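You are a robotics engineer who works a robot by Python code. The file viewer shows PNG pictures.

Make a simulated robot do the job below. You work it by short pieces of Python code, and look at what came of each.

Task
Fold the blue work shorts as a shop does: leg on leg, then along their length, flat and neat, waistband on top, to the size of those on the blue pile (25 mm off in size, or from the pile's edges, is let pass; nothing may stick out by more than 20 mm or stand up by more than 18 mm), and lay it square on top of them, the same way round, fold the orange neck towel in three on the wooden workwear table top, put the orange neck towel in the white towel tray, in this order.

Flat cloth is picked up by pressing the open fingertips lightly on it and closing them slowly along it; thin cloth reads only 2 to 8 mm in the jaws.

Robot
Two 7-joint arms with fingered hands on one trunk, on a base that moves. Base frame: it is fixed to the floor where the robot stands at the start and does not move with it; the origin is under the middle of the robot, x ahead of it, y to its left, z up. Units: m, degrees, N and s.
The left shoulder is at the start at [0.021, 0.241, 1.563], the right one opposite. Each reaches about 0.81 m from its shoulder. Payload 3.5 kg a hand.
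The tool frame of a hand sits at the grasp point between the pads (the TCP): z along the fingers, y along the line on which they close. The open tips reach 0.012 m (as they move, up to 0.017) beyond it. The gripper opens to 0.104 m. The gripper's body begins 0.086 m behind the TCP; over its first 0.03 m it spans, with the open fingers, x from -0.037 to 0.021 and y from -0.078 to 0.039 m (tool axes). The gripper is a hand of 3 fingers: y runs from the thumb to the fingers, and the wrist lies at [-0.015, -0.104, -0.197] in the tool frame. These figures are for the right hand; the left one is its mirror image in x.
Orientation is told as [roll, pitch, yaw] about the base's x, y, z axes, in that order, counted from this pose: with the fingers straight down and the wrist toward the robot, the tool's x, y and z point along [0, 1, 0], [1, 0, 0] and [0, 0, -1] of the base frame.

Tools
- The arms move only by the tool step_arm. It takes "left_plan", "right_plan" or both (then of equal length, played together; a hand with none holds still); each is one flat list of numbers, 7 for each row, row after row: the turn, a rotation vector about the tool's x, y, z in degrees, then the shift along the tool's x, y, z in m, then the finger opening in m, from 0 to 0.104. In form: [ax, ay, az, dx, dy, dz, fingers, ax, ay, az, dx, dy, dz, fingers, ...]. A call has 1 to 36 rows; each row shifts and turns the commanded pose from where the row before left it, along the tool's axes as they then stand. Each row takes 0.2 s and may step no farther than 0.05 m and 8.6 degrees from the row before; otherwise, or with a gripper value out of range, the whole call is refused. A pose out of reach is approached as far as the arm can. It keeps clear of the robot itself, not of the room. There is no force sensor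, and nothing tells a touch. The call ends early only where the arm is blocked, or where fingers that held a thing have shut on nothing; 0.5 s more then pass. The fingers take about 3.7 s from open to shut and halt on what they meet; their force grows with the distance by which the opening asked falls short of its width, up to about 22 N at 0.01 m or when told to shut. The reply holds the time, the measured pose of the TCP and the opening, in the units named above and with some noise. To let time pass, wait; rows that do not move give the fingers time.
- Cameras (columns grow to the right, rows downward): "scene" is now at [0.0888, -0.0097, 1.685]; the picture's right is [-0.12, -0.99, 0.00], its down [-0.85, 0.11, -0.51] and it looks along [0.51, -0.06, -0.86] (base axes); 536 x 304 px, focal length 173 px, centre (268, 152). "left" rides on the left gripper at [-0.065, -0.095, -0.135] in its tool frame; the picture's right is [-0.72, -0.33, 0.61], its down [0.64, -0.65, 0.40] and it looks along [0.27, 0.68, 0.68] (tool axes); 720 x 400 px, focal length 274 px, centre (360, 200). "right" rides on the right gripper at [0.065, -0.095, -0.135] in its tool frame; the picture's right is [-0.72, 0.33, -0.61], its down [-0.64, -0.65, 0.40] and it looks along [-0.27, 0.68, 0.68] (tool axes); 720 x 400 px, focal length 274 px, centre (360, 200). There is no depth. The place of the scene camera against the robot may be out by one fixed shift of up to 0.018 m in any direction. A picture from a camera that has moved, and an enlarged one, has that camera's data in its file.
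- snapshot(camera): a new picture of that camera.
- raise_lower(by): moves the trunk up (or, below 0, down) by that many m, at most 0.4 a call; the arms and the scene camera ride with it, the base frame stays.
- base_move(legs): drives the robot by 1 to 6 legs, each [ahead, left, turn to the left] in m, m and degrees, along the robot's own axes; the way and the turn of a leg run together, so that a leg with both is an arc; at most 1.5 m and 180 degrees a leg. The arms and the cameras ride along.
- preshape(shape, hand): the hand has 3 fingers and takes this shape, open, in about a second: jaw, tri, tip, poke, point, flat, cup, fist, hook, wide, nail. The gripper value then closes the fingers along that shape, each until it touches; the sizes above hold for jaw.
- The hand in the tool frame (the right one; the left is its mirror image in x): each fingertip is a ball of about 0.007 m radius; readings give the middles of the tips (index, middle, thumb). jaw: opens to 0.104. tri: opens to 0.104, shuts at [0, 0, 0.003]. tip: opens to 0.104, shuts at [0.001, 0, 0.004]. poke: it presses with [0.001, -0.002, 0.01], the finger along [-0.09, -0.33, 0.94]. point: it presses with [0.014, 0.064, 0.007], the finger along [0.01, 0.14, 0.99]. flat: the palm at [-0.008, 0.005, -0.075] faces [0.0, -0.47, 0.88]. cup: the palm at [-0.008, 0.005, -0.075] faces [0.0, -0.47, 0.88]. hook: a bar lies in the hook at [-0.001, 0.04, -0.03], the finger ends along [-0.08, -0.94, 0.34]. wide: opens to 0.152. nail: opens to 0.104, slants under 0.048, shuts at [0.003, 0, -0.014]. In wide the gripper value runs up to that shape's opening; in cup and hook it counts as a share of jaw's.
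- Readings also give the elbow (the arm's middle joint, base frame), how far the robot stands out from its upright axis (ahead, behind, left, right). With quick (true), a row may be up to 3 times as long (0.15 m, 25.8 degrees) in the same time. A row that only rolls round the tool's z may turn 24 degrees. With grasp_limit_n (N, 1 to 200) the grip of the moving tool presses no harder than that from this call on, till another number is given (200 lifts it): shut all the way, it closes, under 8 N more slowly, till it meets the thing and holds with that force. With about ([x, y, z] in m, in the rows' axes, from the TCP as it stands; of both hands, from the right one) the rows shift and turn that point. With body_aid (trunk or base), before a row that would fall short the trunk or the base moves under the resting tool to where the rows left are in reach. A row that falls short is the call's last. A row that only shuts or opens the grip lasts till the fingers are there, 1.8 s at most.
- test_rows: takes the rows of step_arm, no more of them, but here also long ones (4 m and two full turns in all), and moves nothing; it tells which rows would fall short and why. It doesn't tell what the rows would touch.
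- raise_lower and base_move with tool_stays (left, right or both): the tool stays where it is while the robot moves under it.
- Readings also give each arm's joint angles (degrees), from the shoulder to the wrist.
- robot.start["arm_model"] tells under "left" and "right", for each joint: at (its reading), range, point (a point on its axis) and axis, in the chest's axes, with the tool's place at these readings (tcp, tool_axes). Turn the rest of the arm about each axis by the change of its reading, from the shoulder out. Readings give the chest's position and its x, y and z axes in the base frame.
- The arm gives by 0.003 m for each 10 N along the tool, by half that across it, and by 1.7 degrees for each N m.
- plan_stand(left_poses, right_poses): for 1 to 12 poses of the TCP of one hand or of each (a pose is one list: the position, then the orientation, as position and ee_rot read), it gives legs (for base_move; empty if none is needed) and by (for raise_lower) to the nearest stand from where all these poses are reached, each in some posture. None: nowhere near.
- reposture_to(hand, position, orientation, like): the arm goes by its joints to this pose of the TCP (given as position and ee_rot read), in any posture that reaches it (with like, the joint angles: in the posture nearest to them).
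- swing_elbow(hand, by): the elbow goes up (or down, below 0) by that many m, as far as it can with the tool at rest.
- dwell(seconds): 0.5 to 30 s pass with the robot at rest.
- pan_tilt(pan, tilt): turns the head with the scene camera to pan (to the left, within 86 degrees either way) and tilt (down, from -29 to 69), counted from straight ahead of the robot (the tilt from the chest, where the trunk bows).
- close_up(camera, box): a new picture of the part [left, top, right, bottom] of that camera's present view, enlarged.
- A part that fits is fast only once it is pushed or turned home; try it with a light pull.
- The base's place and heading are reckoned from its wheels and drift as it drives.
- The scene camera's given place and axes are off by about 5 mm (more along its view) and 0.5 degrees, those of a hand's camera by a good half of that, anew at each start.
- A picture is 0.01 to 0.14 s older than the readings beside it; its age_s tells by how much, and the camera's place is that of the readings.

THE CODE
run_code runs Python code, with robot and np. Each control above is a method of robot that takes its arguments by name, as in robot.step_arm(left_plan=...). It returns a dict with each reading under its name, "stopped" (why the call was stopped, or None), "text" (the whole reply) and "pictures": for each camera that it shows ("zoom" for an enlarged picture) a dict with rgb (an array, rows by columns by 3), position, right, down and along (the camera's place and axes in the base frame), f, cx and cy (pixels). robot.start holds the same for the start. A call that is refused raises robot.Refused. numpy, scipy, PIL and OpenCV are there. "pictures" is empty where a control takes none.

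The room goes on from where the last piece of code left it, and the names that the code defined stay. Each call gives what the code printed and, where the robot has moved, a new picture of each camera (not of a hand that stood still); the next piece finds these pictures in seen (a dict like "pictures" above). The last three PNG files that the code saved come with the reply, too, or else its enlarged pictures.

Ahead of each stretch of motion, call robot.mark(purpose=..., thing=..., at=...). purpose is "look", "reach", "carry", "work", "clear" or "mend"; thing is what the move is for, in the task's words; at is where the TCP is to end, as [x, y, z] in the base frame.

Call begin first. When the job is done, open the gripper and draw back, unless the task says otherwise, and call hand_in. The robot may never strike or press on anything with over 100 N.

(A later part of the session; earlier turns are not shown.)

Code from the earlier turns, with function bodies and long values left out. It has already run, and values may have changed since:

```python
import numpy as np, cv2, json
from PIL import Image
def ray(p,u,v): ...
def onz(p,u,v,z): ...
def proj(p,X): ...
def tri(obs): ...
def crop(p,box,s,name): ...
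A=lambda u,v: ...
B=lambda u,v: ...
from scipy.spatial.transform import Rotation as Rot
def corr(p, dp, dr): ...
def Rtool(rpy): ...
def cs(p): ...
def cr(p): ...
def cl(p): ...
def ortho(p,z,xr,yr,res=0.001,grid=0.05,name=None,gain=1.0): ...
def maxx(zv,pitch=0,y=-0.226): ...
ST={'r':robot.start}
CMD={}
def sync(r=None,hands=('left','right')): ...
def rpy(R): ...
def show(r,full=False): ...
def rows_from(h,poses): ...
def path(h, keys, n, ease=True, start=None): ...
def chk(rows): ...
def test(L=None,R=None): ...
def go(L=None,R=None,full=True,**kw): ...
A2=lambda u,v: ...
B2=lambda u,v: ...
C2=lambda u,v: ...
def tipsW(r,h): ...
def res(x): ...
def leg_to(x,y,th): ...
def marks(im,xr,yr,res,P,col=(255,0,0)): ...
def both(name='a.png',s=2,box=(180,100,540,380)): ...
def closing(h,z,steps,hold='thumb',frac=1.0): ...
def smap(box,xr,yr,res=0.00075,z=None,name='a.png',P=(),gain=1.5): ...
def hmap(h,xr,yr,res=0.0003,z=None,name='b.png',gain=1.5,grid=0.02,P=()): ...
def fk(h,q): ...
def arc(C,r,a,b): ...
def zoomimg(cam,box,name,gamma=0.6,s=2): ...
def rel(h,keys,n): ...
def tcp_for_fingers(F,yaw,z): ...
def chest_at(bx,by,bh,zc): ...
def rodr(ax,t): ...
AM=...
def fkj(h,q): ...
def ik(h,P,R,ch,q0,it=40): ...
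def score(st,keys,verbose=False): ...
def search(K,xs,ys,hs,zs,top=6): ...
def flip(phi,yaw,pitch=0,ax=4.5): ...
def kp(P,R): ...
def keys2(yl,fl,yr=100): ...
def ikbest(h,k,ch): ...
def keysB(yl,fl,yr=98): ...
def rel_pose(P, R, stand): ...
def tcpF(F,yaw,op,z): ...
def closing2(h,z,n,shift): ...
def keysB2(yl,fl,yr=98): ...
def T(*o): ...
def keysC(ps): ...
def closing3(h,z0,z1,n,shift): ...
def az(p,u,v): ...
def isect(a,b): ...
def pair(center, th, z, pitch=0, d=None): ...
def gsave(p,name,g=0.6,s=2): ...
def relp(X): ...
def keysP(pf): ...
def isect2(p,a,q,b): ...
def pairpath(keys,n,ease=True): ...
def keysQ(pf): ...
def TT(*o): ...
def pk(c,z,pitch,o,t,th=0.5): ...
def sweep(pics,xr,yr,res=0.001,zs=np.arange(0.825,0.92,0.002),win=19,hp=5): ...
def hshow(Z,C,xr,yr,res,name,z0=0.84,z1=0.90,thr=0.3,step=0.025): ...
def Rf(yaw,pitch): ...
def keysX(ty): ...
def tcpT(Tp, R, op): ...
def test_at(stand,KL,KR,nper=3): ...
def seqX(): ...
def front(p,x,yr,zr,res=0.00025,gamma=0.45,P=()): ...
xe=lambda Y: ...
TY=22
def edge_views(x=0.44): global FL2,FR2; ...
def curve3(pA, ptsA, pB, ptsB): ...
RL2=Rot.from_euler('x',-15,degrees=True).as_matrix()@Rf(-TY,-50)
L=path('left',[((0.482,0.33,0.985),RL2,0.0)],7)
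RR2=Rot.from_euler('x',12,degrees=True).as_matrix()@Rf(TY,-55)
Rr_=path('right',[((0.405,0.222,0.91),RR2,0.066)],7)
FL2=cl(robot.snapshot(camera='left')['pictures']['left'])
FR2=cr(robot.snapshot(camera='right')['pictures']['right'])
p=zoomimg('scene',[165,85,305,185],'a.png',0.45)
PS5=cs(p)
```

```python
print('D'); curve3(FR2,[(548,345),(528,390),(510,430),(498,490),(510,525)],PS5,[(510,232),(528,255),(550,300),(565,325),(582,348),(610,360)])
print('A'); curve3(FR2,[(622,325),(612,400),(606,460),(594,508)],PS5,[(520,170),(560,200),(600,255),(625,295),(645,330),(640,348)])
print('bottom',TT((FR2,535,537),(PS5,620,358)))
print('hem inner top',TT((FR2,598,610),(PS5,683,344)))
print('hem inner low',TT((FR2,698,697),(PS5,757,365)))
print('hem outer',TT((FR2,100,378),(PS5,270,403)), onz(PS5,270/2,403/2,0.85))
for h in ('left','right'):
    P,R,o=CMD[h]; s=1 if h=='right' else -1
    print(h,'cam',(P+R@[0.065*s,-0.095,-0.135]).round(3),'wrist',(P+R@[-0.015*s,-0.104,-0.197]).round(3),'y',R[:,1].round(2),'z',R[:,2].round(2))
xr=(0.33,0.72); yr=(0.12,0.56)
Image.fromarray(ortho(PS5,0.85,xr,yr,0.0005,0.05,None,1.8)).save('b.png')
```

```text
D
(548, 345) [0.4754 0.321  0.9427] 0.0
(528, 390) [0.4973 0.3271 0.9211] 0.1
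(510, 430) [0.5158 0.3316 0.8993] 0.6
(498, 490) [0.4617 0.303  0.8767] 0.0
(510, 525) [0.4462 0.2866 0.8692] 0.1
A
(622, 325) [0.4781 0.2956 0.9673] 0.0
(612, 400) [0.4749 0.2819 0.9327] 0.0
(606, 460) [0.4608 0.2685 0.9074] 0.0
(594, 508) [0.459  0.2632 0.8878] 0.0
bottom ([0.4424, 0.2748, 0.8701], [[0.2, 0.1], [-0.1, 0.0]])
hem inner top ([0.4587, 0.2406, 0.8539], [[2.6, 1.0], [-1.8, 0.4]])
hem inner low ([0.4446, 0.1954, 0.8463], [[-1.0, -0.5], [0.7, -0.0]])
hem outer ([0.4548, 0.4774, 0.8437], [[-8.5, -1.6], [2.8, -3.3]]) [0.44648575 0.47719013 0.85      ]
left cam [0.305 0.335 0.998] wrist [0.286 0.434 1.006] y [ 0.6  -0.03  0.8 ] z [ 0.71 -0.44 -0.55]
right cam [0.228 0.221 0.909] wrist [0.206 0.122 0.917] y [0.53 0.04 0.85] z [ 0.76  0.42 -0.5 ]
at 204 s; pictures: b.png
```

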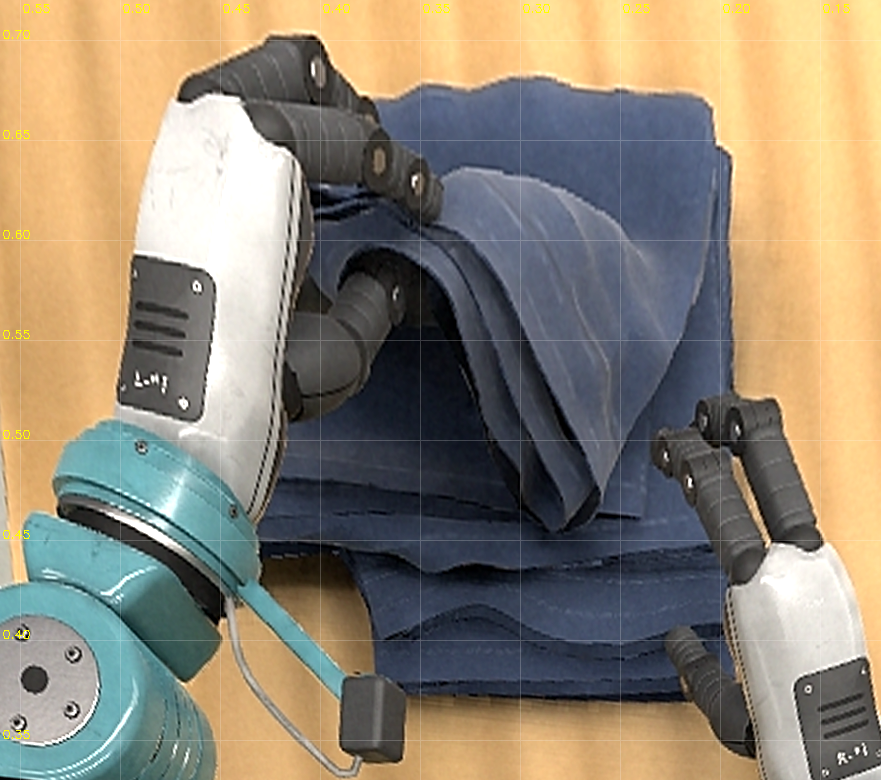

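```python
def RxR(a,yaw,pitch): return Rot.from_euler('x',a,degrees=True).as_matrix()@Rf(yaw,pitch)
R45=RxR(45,20,-47); op=0.085
print(np.degrees(AM['right']['rg']).round(0))
Rr_=path('right',[(tcpT([0.42,0.30,0.892],RxR(38,20,-49),op),RxR(38,20,-49),op),(tcpT([0.455,0.322,0.889],R45,op),R45,op),(tcpT([0.485,0.322,0.889],R45,op),R45,op)],12)
L=path('left',[((0.482,0.33,0.987),RxR(-8,-27,-42),0.0)],12)
P,R,o=Rr_[-1]; print('cam',(P+R@[0.065,-0.095,-0.135]).round(3),'wrist',(P+R@[-0.015,-0.104,-0.197]).round(3),'fingers',(P+R@[0,op/2+0.007,0.004]).round(3),R[:,1].round(2),R[:,2].round(2))
P,R,o=L[-1]; print('lcam',(P+R@[-0.065,-0.095,-0.135]).round(3))
test(L,Rr_)
```

```text
[[ -66.  170.]
 [ -23.  147.]
 [-147.  147.]
 [   2.  144.]
 [-164.  164.]
 [-115.  115.]
 [-172.  172.]]
cam [0.339 0.29  0.944] wrist [0.318 0.199 0.904] fingers [0.55  0.287 0.957] [ 0.64 -0.35  0.68] [ 0.69  0.66 -0.31]
lcam [0.309 0.35  1.021]
L (12, np.float64(1.48), np.float64(0.0002))
R (12, np.float64(4.01), np.float64(0.0221))
every row is in reach
left fingertips at the last pose, as now bent (base frame): [[0.484, 0.319, 0.989], [0.495, 0.336, 0.988], [0.479, 0.333, 0.979]]
right fingertips at the last pose, as now bent (base frame): [[0.542, 0.294, 0.954], [0.548, 0.283, 0.943], [0.491, 0.318, 0.895]]
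at 204 s; pictures: scene
```

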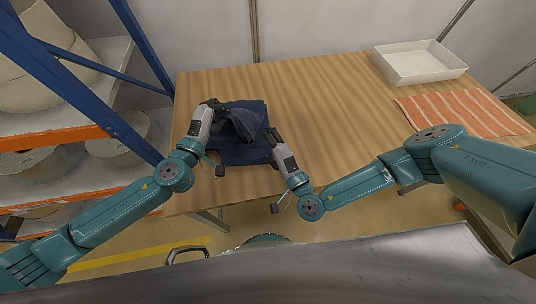

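```python
R55=RxR(55,15,-50); op=0.085
Rr_=path('right',[(tcpT([0.412,0.30,0.892],RxR(45,16,-51),op),RxR(45,16,-51),op),(tcpT([0.448,0.322,0.89],R55,op),R55,op),(tcpT([0.483,0.32,0.89],R55,op),R55,op)],13)
L=path('left',[((0.482,0.33,0.987),RxR(-8,-28,-41),0.0)],13)
test(L,Rr_)
```

```text
L (13, np.float64(1.49), np.float64(0.0002))
R (13, np.float64(4.88), np.float64(0.0189))
every row is in reach
left fingertips at the last pose, as now bent (base frame): [[0.484, 0.319, 0.988], [0.495, 0.336, 0.988], [0.479, 0.333, 0.979]]
right fingertips at the last pose, as now bent (base frame): [[0.539, 0.276, 0.946], [0.543, 0.266, 0.933], [0.489, 0.315, 0.895]]
at 204 s; pictures: scene
```

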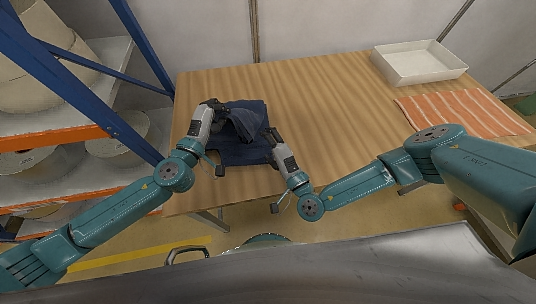

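```python
r=go(L,Rr_)
def views(box=[165,85,305,185]):
    global FL2,FR2,PS5
    FL2=cl(robot.snapshot(camera='left')['pictures']['left']); FR2=cr(robot.snapshot(camera='right')['pictures']['right']); gsave(FL2,'b.png',0.4); gsave(FR2,'c.png',0.4)
    PS5=cs(zoomimg('scene',box,'a.png',0.45))
views()
```

```text
t 207.3 stopped None
  left [0.4832, 0.3295, 0.9866] [-10.1, -44.5, -21.2] open 0.001 elbow [0.165, 0.692, 1.072] q [38.5, 43.7, -67.4, 117.1, -29.8, -35.2, 86.8]
     tips [[-0.0093, 0.005, 0.0035], [0.0107, 0.0067, 0.004], [0.0016, -0.0091, 0.0018]] cmd [0.482 0.33  0.987]
  right [0.5117, 0.2915, 0.9194] [75.2, -35.2, -40.2] open 0.0852 elbow [0.208, -0.02, 1.012] q [37.8, 13.5, -85.7, 74.6, -75.7, -66.7, 172.4]
     tips [[0.0061, 0.0492, 0.0039], [-0.0115, 0.0493, 0.0037], [-0.0004, -0.0496, 0.003]] cmd [0.5121 0.2912 0.9197]
  base [-0.0105, 0.2537, 1.5] out [0.57, 0.24, 0.5, 0.35] chest [0.0165, 0.2577, 1.2643] [0.996, 0.0263, -0.0854] travel [-0.358, 0.396]
at 208 s; pictures: scene, right, left, b.png, c.png, a.png
```

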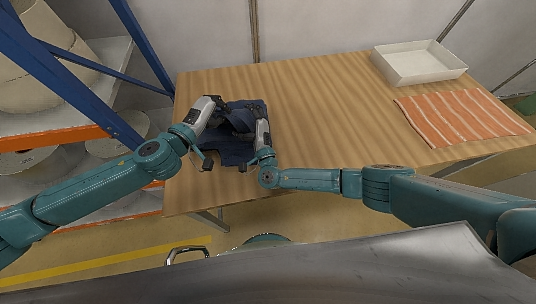

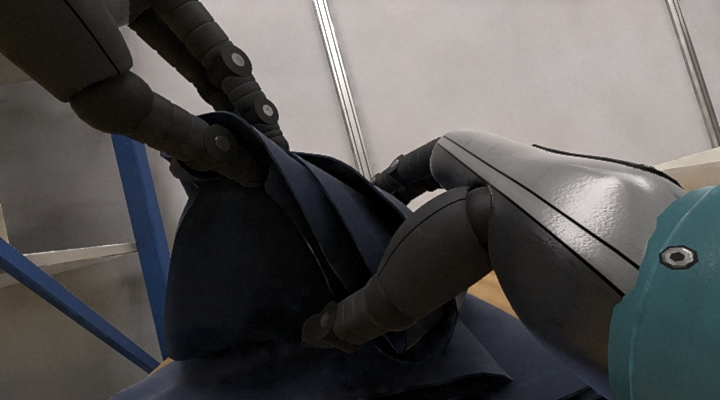

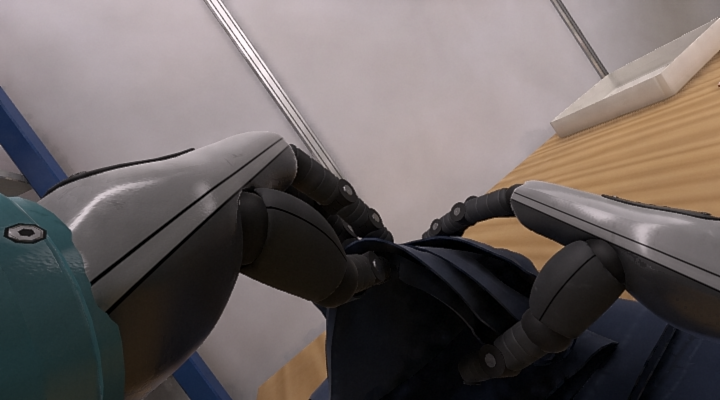

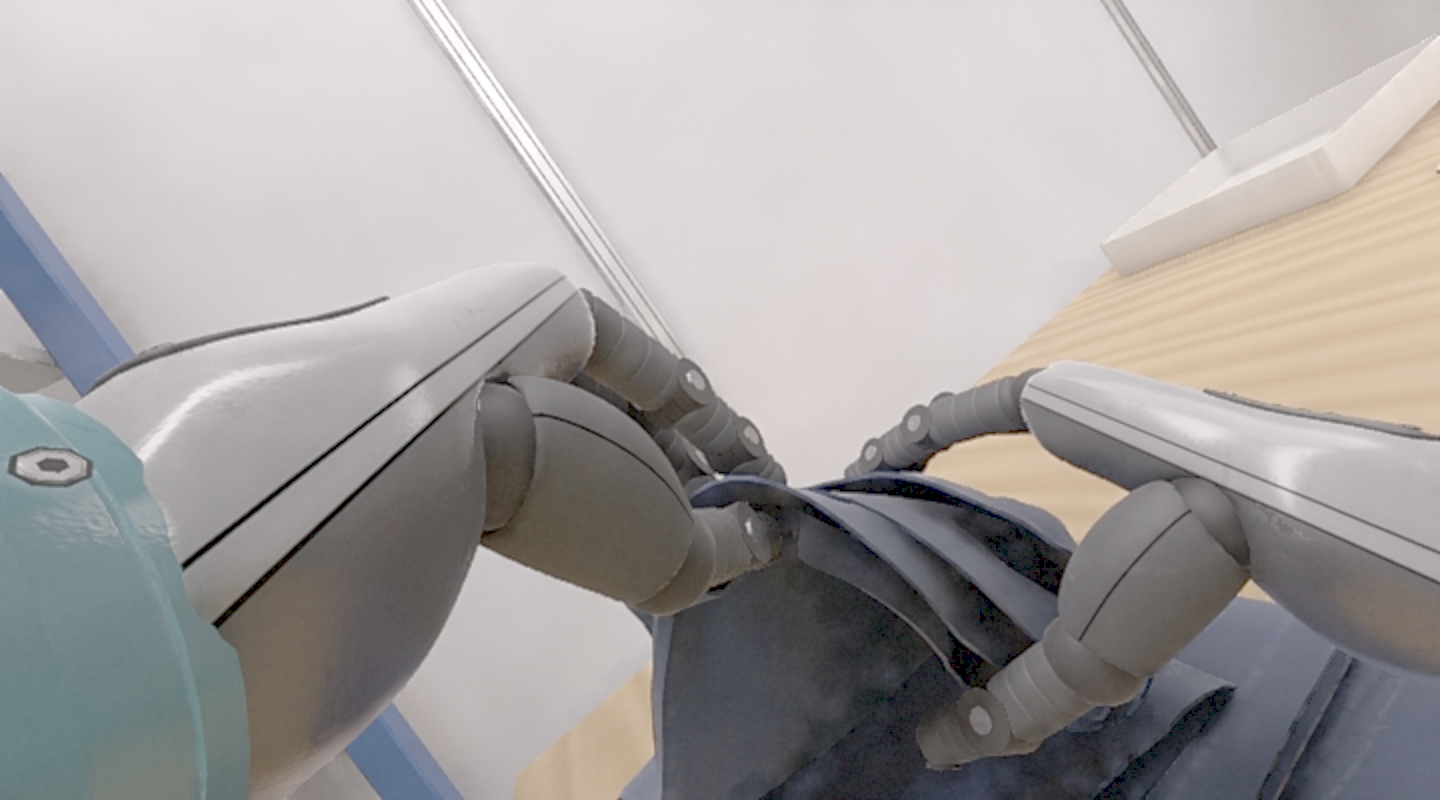

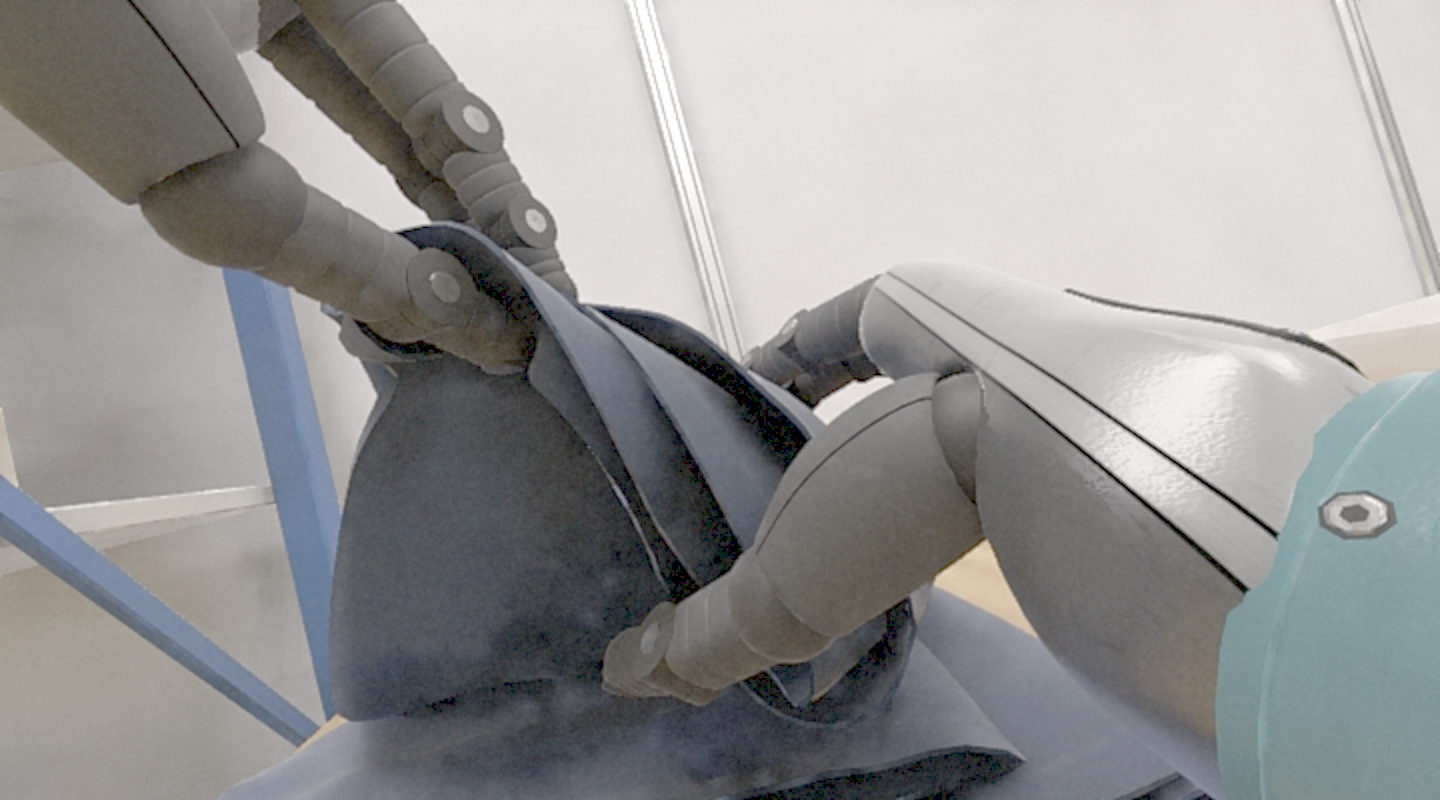

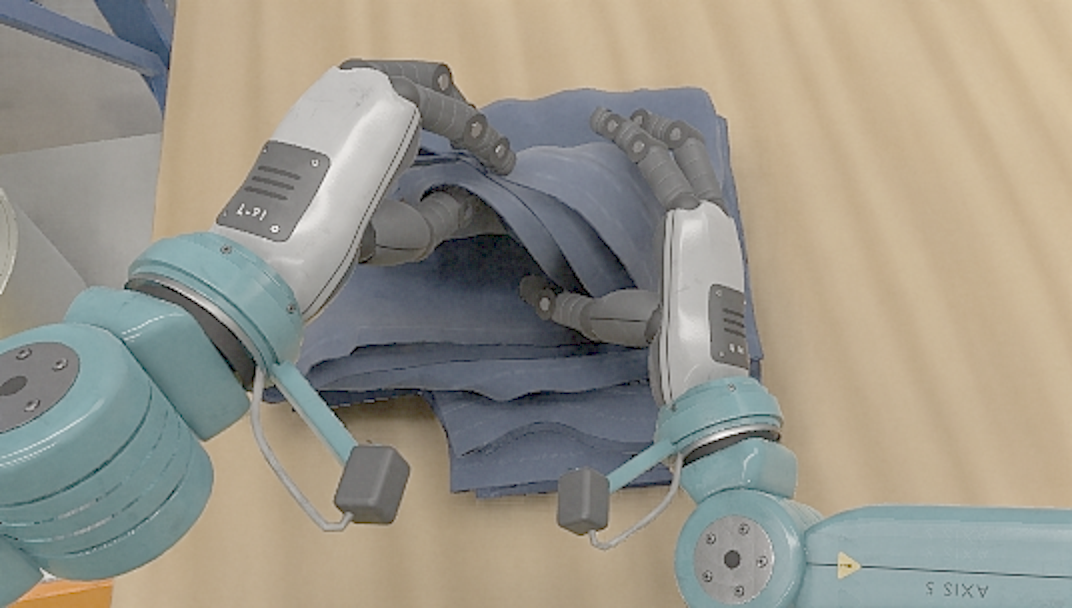

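```python
Ra=RxR(45,13,-51); Rb=RxR(35,13,-52)
Rr_=path('right',[(tcpT([0.492,0.288,0.893],Ra,0.07),Ra,0.07),(tcpT([0.497,0.258,0.908],Rb,0.055),Rb,0.055)],7)
test(None,Rr_)
r=go(None,Rr_); views()
```

```text
R (7, np.float64(3.68), np.float64(0.009))
every row is in reach
right fingertips at the last pose, as now bent (base frame): [[0.548, 0.234, 0.972], [0.551, 0.221, 0.962], [0.489, 0.263, 0.897]]
t 209.4 stopped None
  left [0.4834, 0.3295, 0.9868] [-10.2, -44.6, -21.1] open 0.001 elbow [0.165, 0.692, 1.072] q [38.5, 43.7, -67.4, 117.2, -29.8, -35.2, 86.8]
     tips [[-0.0093, 0.005, 0.0035], [0.0107, 0.0067, 0.004], [0.0016, -0.0091, 0.0018]] cmd [0.482 0.33  0.987]
  right [0.5161, 0.2446, 0.9347] [53.8, -46.5, -29.0] open 0.0526 elbow [0.21, -0.0751, 1.028] q [39.5, 24.2, -84.2, 90.5, -66.8, -64.6, 144.9]
     tips [[0.0062, 0.0327, 0.0039], [-0.011, 0.0335, 0.0036], [0.0002, -0.0329, 0.0025]] cmd [0.516  0.2445 0.9349]
  base [-0.0105, 0.2537, 1.5] out [0.57, 0.24, 0.5, 0.4] chest [0.0165, 0.2577, 1.2644] [0.996, 0.0263, -0.0855] travel [-0.358, 0.396]
at 209 s; pictures: scene, right, b.png, c.png, a.png
```

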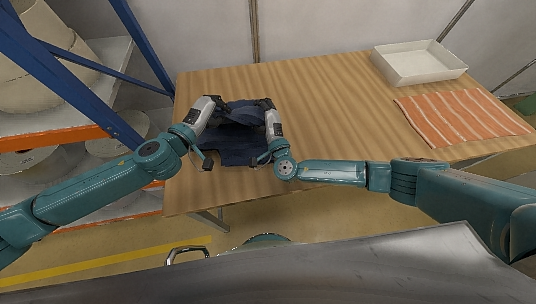

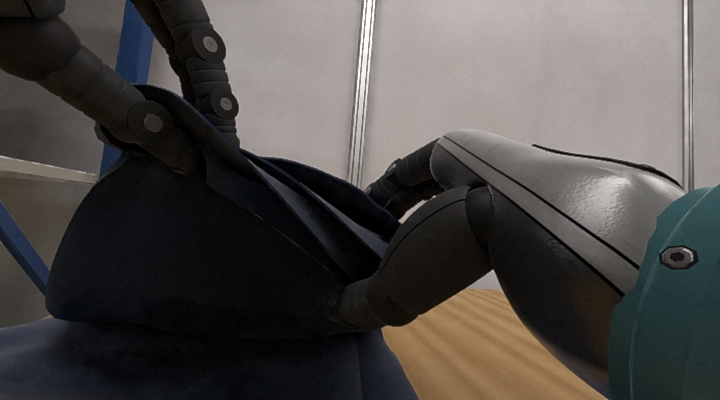

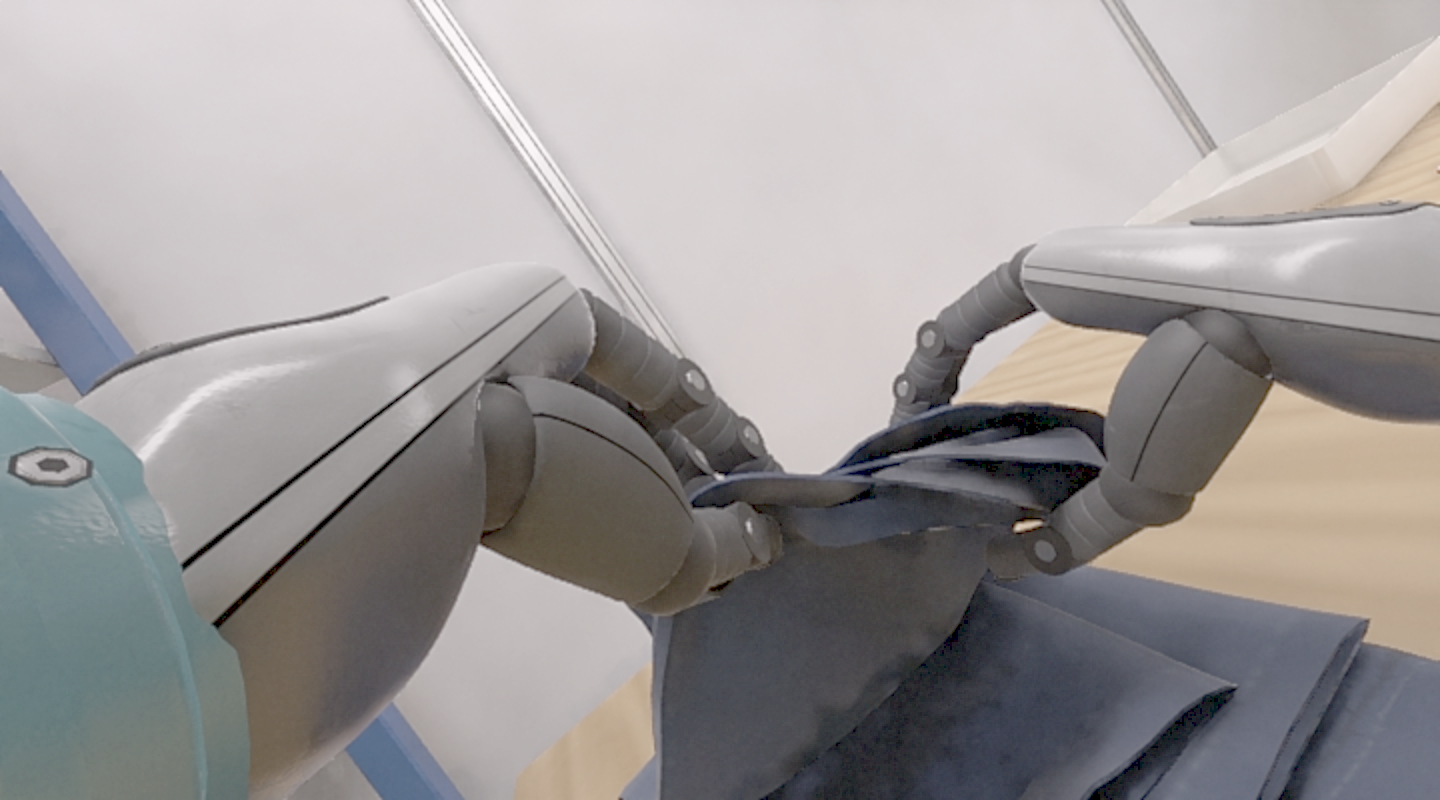

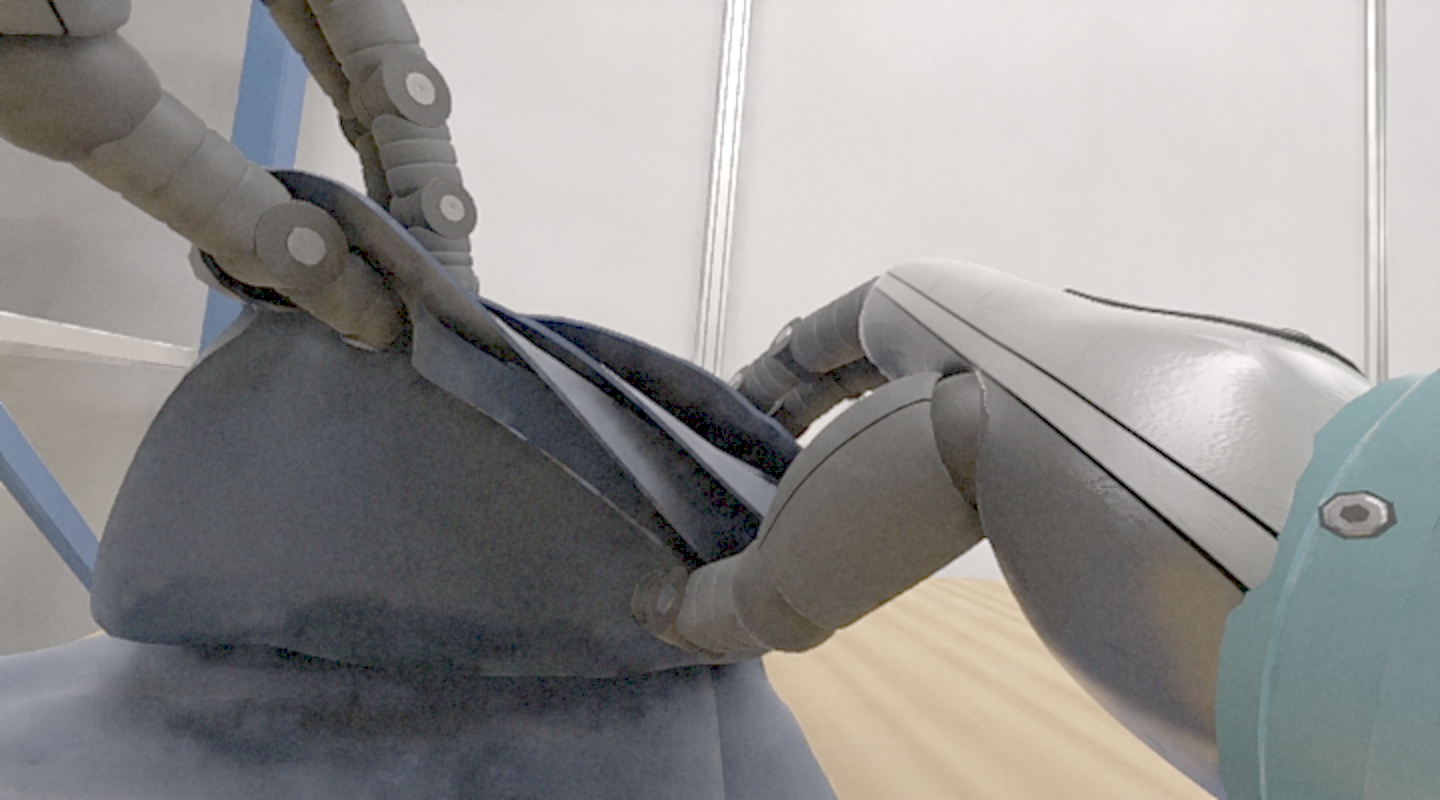

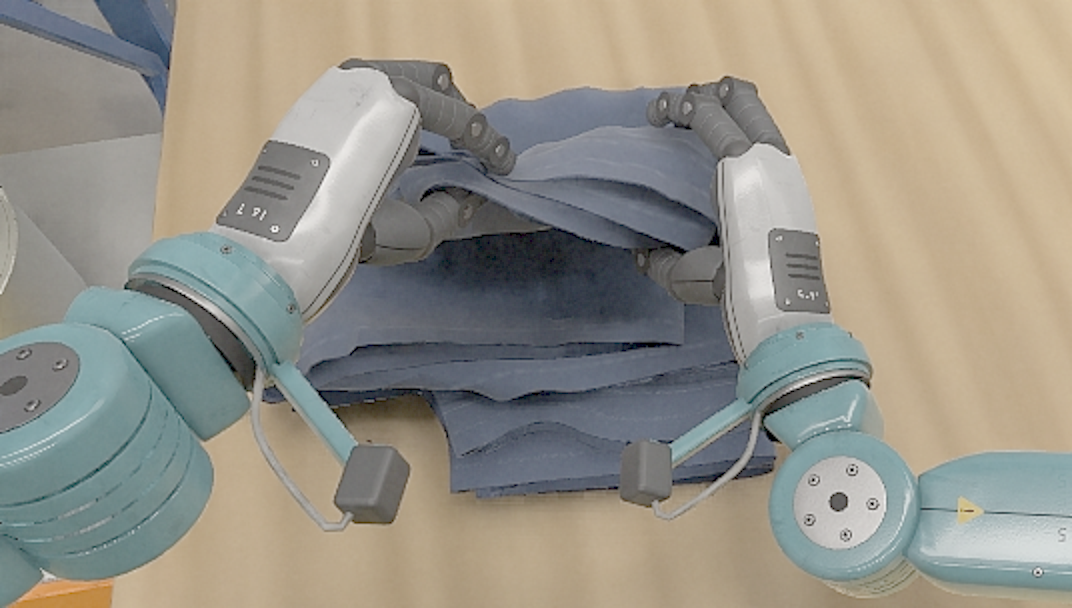

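```python
print('D'); curve3(FR2,[(420,372),(520,435),(600,495),(680,555)],FL2,[(780,520),(815,545),(870,540),(950,527),(1010,522),(1040,517)])
print('C'); curve3(FR2,[(540,378),(620,468),(690,550)],FL2,[(872,482),(930,485),(990,498),(1040,512)])
print('B'); curve3(FR2,[(600,365),(680,440),(755,512)],FL2,[(840,475),(920,458),(1000,460),(1100,467)])
print('A'); curve3(FR2,[(600,325),(720,378),(795,440)],FL2,[(830,470),(880,432),(950,406),(1040,403),(1100,413)])
print(tipsW(ST['r'],'right').round(3), tipsW(ST['r'],'left').round(3))
```

```text
D
(420, 372) [0.4776 0.3197 0.9647] 0.0
(520, 435) [0.5377 0.3096 0.9504] 0.0
(600, 495) [0.4653 0.2739 0.9402] 0.0
(680, 555) [0.9877 0.2249 0.8167] 0.0
C
(540, 378) [0.4507 0.2861 0.9637] 0.0
(620, 468) [0.4605 0.2698 0.9468] 0.0
(690, 550) [0.4729 0.2524 0.9279] 0.0
B
(600, 365) [0.4401 0.2741 0.9656] 2.3
(680, 440) [0.4708 0.2574 0.9532] 1.6
(755, 512) [0.5186 0.229  0.9317] 0.5
A
(600, 325) [0.4751 0.2786 0.9798] 0.1
(720, 378) [0.4604 0.2499 0.968 ] 0.0
(795, 440) [0.4732 0.229  0.9557] 0.5
[[0.537 0.241 0.96 ]
 [0.542 0.226 0.951]
 [0.498 0.257 0.91 ]] [[0.484 0.319 0.989]
 [0.495 0.335 0.987]
 [0.479 0.332 0.979]]
at 209 s; pictures: none, as the robot has not moved
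```

```python
Rc_=RxR(30,14,-52)
Rr_=path('right',[((0.509,0.243,0.933),Rc_,0.0)],10,False); Rr_+=[Rr_[-1]]*2
r=go(None,Rr_); views()
```

```text
t 212.4 stopped None
  left [0.4836, 0.3296, 0.9863] [-9.5, -44.4, -21.6] open 0.001 elbow [0.166, 0.692, 1.072] q [38.9, 43.7, -67.7, 117.3, -29.3, -35.6, 86.2]
     tips [[-0.0093, 0.005, 0.0035], [0.0107, 0.0067, 0.004], [0.0016, -0.0091, 0.0018]] cmd [0.482 0.33  0.987]
  right [0.5096, 0.2428, 0.9322] [47.9, -48.9, -24.0] open 0.0 elbow [0.213, -0.082, 1.032] q [40.5, 25.6, -86.2, 92.7, -65.5, -65.0, 140.1]
     tips [[0.0072, 0.0034, 0.0038], [-0.0106, 0.0041, 0.0053], [0.0004, -0.0133, 0.0037]] cmd [0.509 0.243 0.933]
  base [-0.0105, 0.2537, 1.5] out [0.54, 0.24, 0.5, 0.41] chest [0.0167, 0.2577, 1.2637] [0.996, 0.0262, -0.0859] travel [-0.358, 0.396]
at 212 s; pictures: scene, right, b.png, c.png, a.png
```

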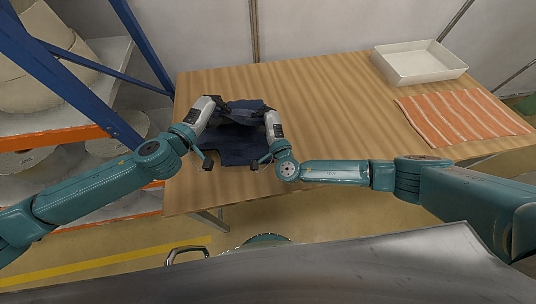

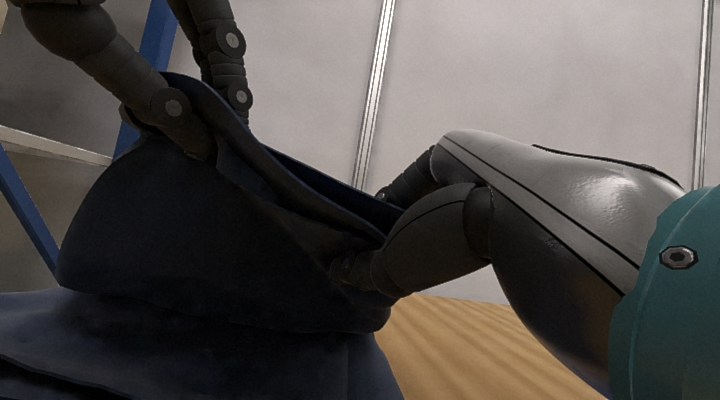

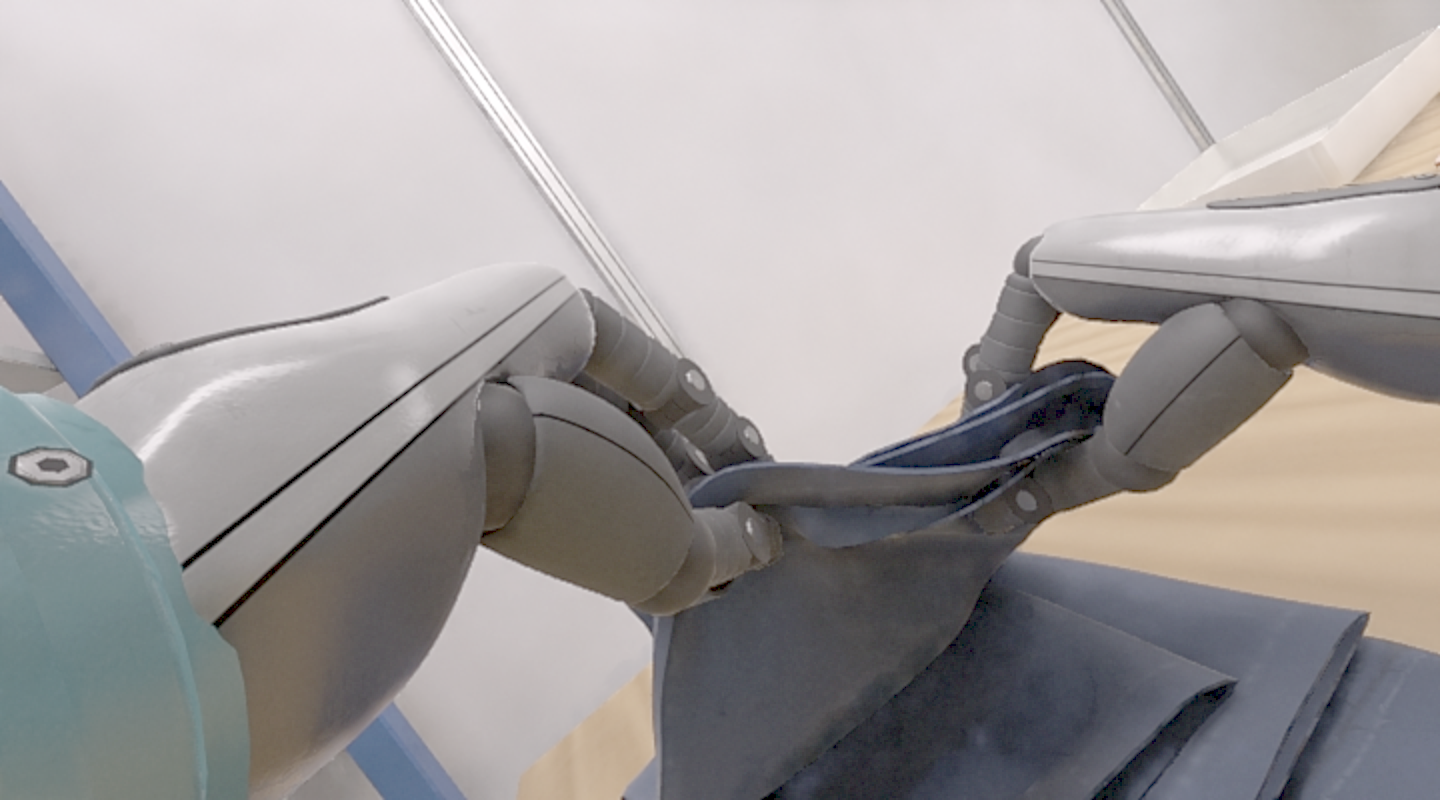

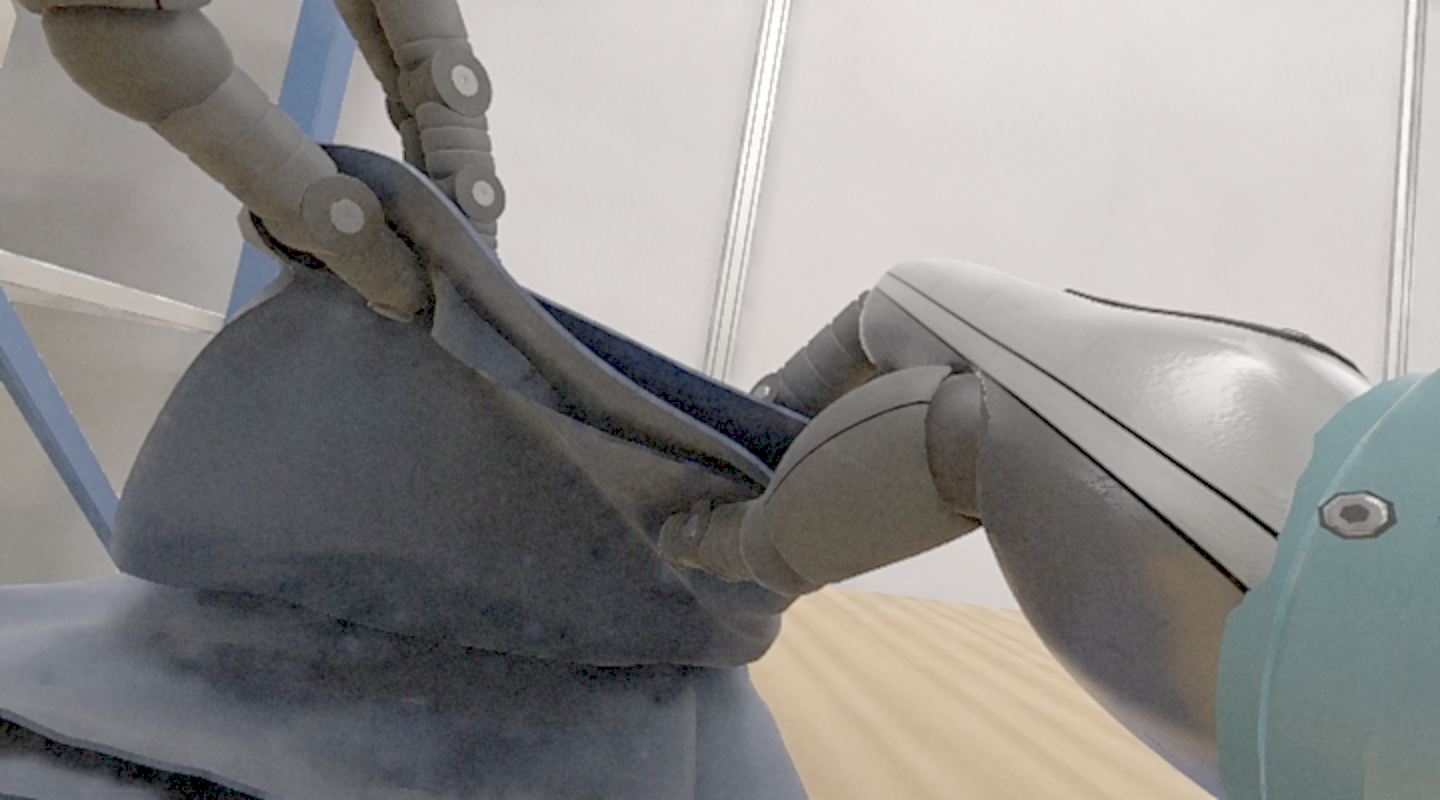

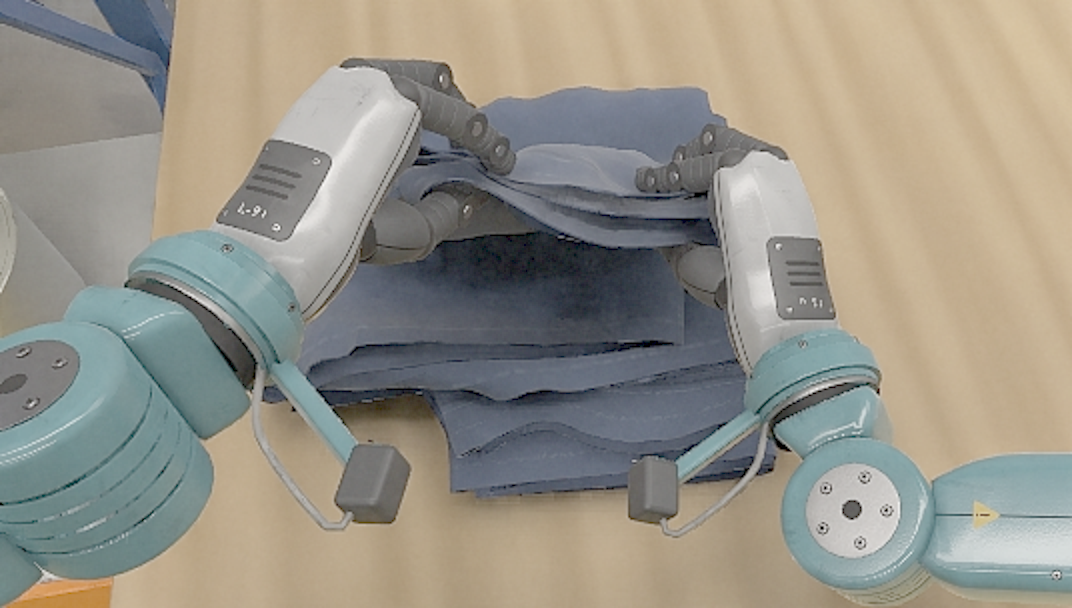

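```python
def wk(x,z,phi,pitch,t,y=0.335,dep=0.02,sp=0.10,oL=0.0,oR=0.0):
    c=np.array([np.cos(np.radians(phi)),0,-np.sin(np.radians(phi))]); P=np.array([x,y,z])
    return (P,Rf(-25,pitch),oL,t),(P+[0,-sp,0]+dep*c,Rf(22,pitch),oR,t)
ks=[wk(0.52,1.008,50,-40,4),wk(0.57,1.045,62,-33,3),wk(0.63,1.09,80,-25,4),wk(0.67,1.118,95,-18,3)]
L=path('left',[k[0] for k in ks],20); Rr_=path('right',[k[1] for k in ks],20)
print([round(float(np.linalg.norm(a[0]-b[0])),3) for a,b in zip(L,Rr_)])
test(L,Rr_)
```

```text
[0.104, 0.103, 0.102, 0.102, 0.102, 0.102, 0.102, 0.101, 0.102, 0.102, 0.102, 0.102, 0.102, 0.102, 0.102, 0.102, 0.102, 0.102, 0.102, 0.102]
L (20, np.float64(2.14), np.float64(0.0204))
R (20, np.float64(7.05), np.float64(0.0188))
every row is in reach
left fingertips at the last pose, as now bent (base frame): [[0.672, 0.324, 1.115], [0.683, 0.341, 1.116], [0.664, 0.34, 1.113]]
right fingertips at the last pose, as now bent (base frame): [[0.671, 0.243, 1.094], [0.679, 0.226, 1.093], [0.66, 0.232, 1.089]]
at 212 s; pictures: scene
```

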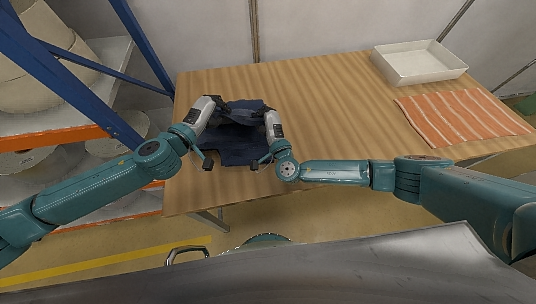

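```python
ch=(np.array(ST['r']['chest position']),np.array(ST['r']['chest axes']).T)
q=np.array(ST['r']['left_joint angles'])
for P,R,o in L[3::4]:
    q,err,mg,el=ik('left',P,R,ch,q,8); print(P.round(3),el.round(3),round(err,4))
assert el[0]<0.36
robot.mark(purpose='work',thing='blue work shorts',at=[0.70,0.285,1.11])
r=go(L,Rr_)
def views(box=[165,85,305,185]):
    global FL2,FR2,PS5
    FL2=cl(robot.snapshot(camera='left')['pictures']['left']); FR2=cr(robot.snapshot(camera='right')['pictures']['right'])
    PS5=cs(zoomimg('scene',box,'a.png',0.45))
    Image.fromarray(ortho(PS5,0.845,(0.33,0.72),(0.12,0.56),0.0005,0.05,None,1.8)).save('b.png')
views([150,40,330,185])
```

```text
[0.498 0.333 0.994] [0.183 0.69  1.084] 0.0
[0.538 0.335 1.021] [0.225 0.679 1.116] 0.0
[0.598 0.335 1.066] [0.274 0.657 1.177] 0.0
[0.644 0.335 1.1  ] [0.303 0.625 1.225] 0.0
[0.67  0.335 1.118] [0.317 0.595 1.248] 0.0
t 216.9 stopped None
  left [0.6706, 0.3335, 1.1176] [0.0, -17.9, -25.3] open 0.0007 elbow [0.317, 0.594, 1.255] q [92.8, 22.3, -84.1, 69.6, 62.1, -43.6, 30.2]
     tips [[-0.0094, 0.0039, 0.004], [0.0107, 0.0067, 0.004], [0.0021, -0.0105, 0.0011]] cmd [0.67  0.335 1.118]
  right [0.6696, 0.2357, 1.0966] [0.3, -17.9, 21.8] open 0.0 elbow [0.339, -0.046, 1.262] q [95.1, 19.1, -92.4, 71.3, 52.9, -44.1, 49.1]
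     tips [[0.0072, 0.0034, 0.0038], [-0.0099, 0.0025, 0.0036], [0.0009, -0.0115, 0.0035]] cmd [0.6683 0.235  1.0981]
  base [-0.0105, 0.2537, 1.5] out [0.73, 0.24, 0.4, 0.38] chest [0.0168, 0.2578, 1.2642] [0.996, 0.0262, -0.0857] travel [-0.358, 0.396]
at 217 s; pictures: scene, right, left, a.png, b.png
```

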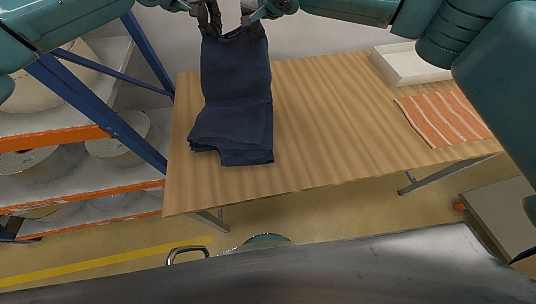

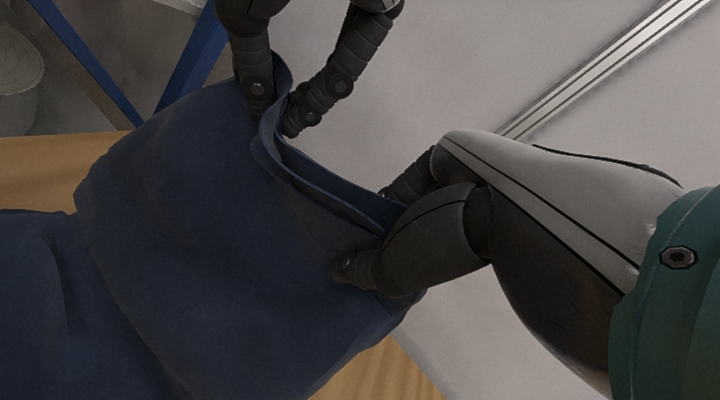

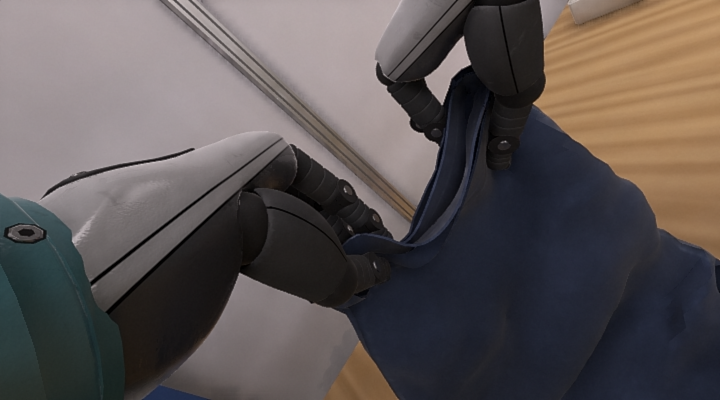

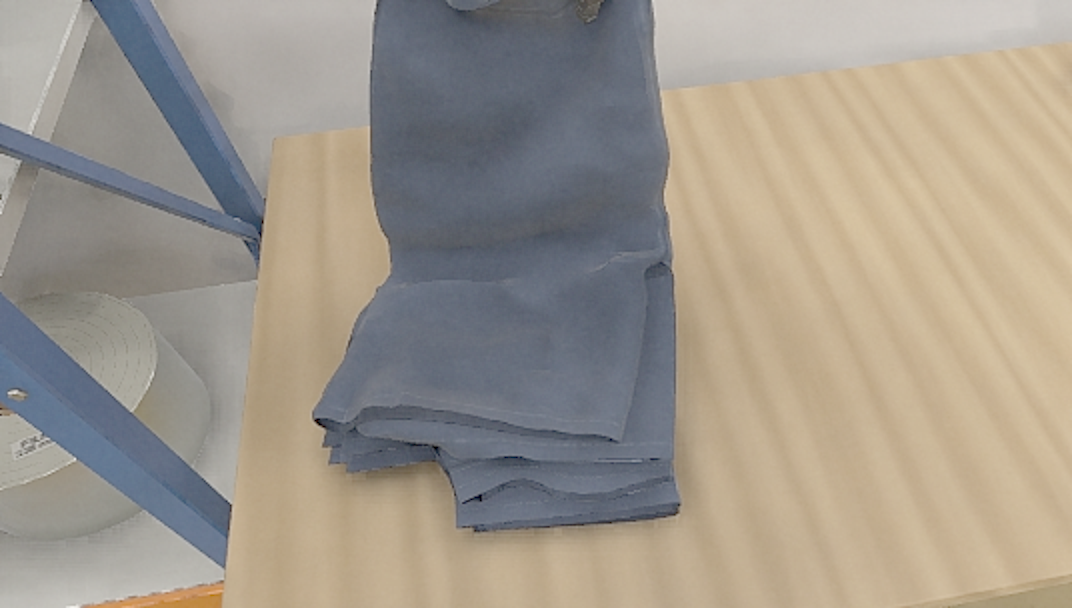

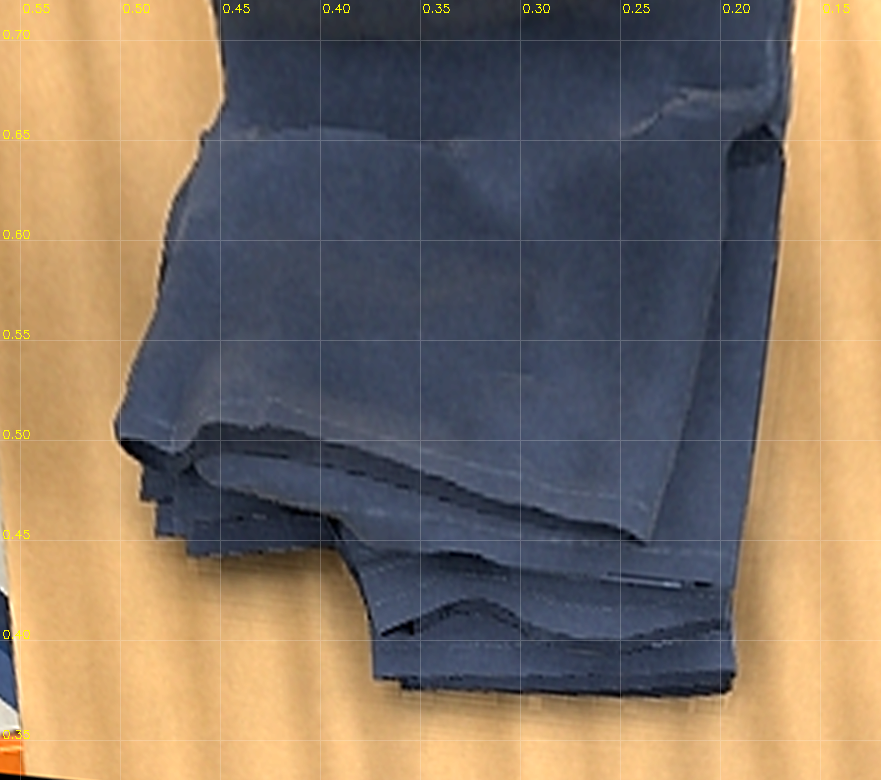

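```python
ks=[wk(0.692,1.122,98,-17,3,y=0.352,dep=0.004)]
L=path('left',[k[0] for k in ks],7); Rr_=path('right',[k[1] for k in ks],7)
test(L,Rr_)
r=go(L,Rr_); views([150,40,330,185])
```

```text
L (7, np.float64(0.19), np.float64(0.0052))
R (7, np.float64(0.19), np.float64(0.0065))
every row is in reach
left fingertips at the last pose, as now bent (base frame): [[0.693, 0.341, 1.119], [0.705, 0.358, 1.12], [0.685, 0.357, 1.117]]
right fingertips at the last pose, as now bent (base frame): [[0.694, 0.26, 1.114], [0.701, 0.244, 1.114], [0.683, 0.249, 1.109]]
t 219.0 stopped None
  left [0.6931, 0.3512, 1.122] [0.1, -17.0, -25.0] open 0.0002 elbow [0.321, 0.581, 1.257] q [93.2, 19.7, -82.4, 60.1, 69.0, -43.1, 19.9]
     tips [[-0.0094, 0.0039, 0.004], [0.0107, 0.0067, 0.004], [0.0021, -0.0105, 0.0011]] cmd [0.692 0.352 1.122]
  right [0.6929, 0.2525, 1.116] [0.2, -16.8, 21.8] open 0.0 elbow [0.345, -0.007, 1.271] q [96.5, 11.7, -90.6, 57.9, 61.1, -44.0, 39.1]
     tips [[0.0072, 0.0034, 0.0038], [-0.0099, 0.0018, 0.0038], [0.0009, -0.0115, 0.0035]] cmd [0.6914 0.252  1.118 ]
  base [-0.0105, 0.2537, 1.5] out [0.75, 0.24, 0.38, 0.34] chest [0.0166, 0.2577, 1.2643] [0.996, 0.0262, -0.0856] travel [-0.358, 0.396]
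at 219 s; pictures: scene, right, left, a.png, b.png
```

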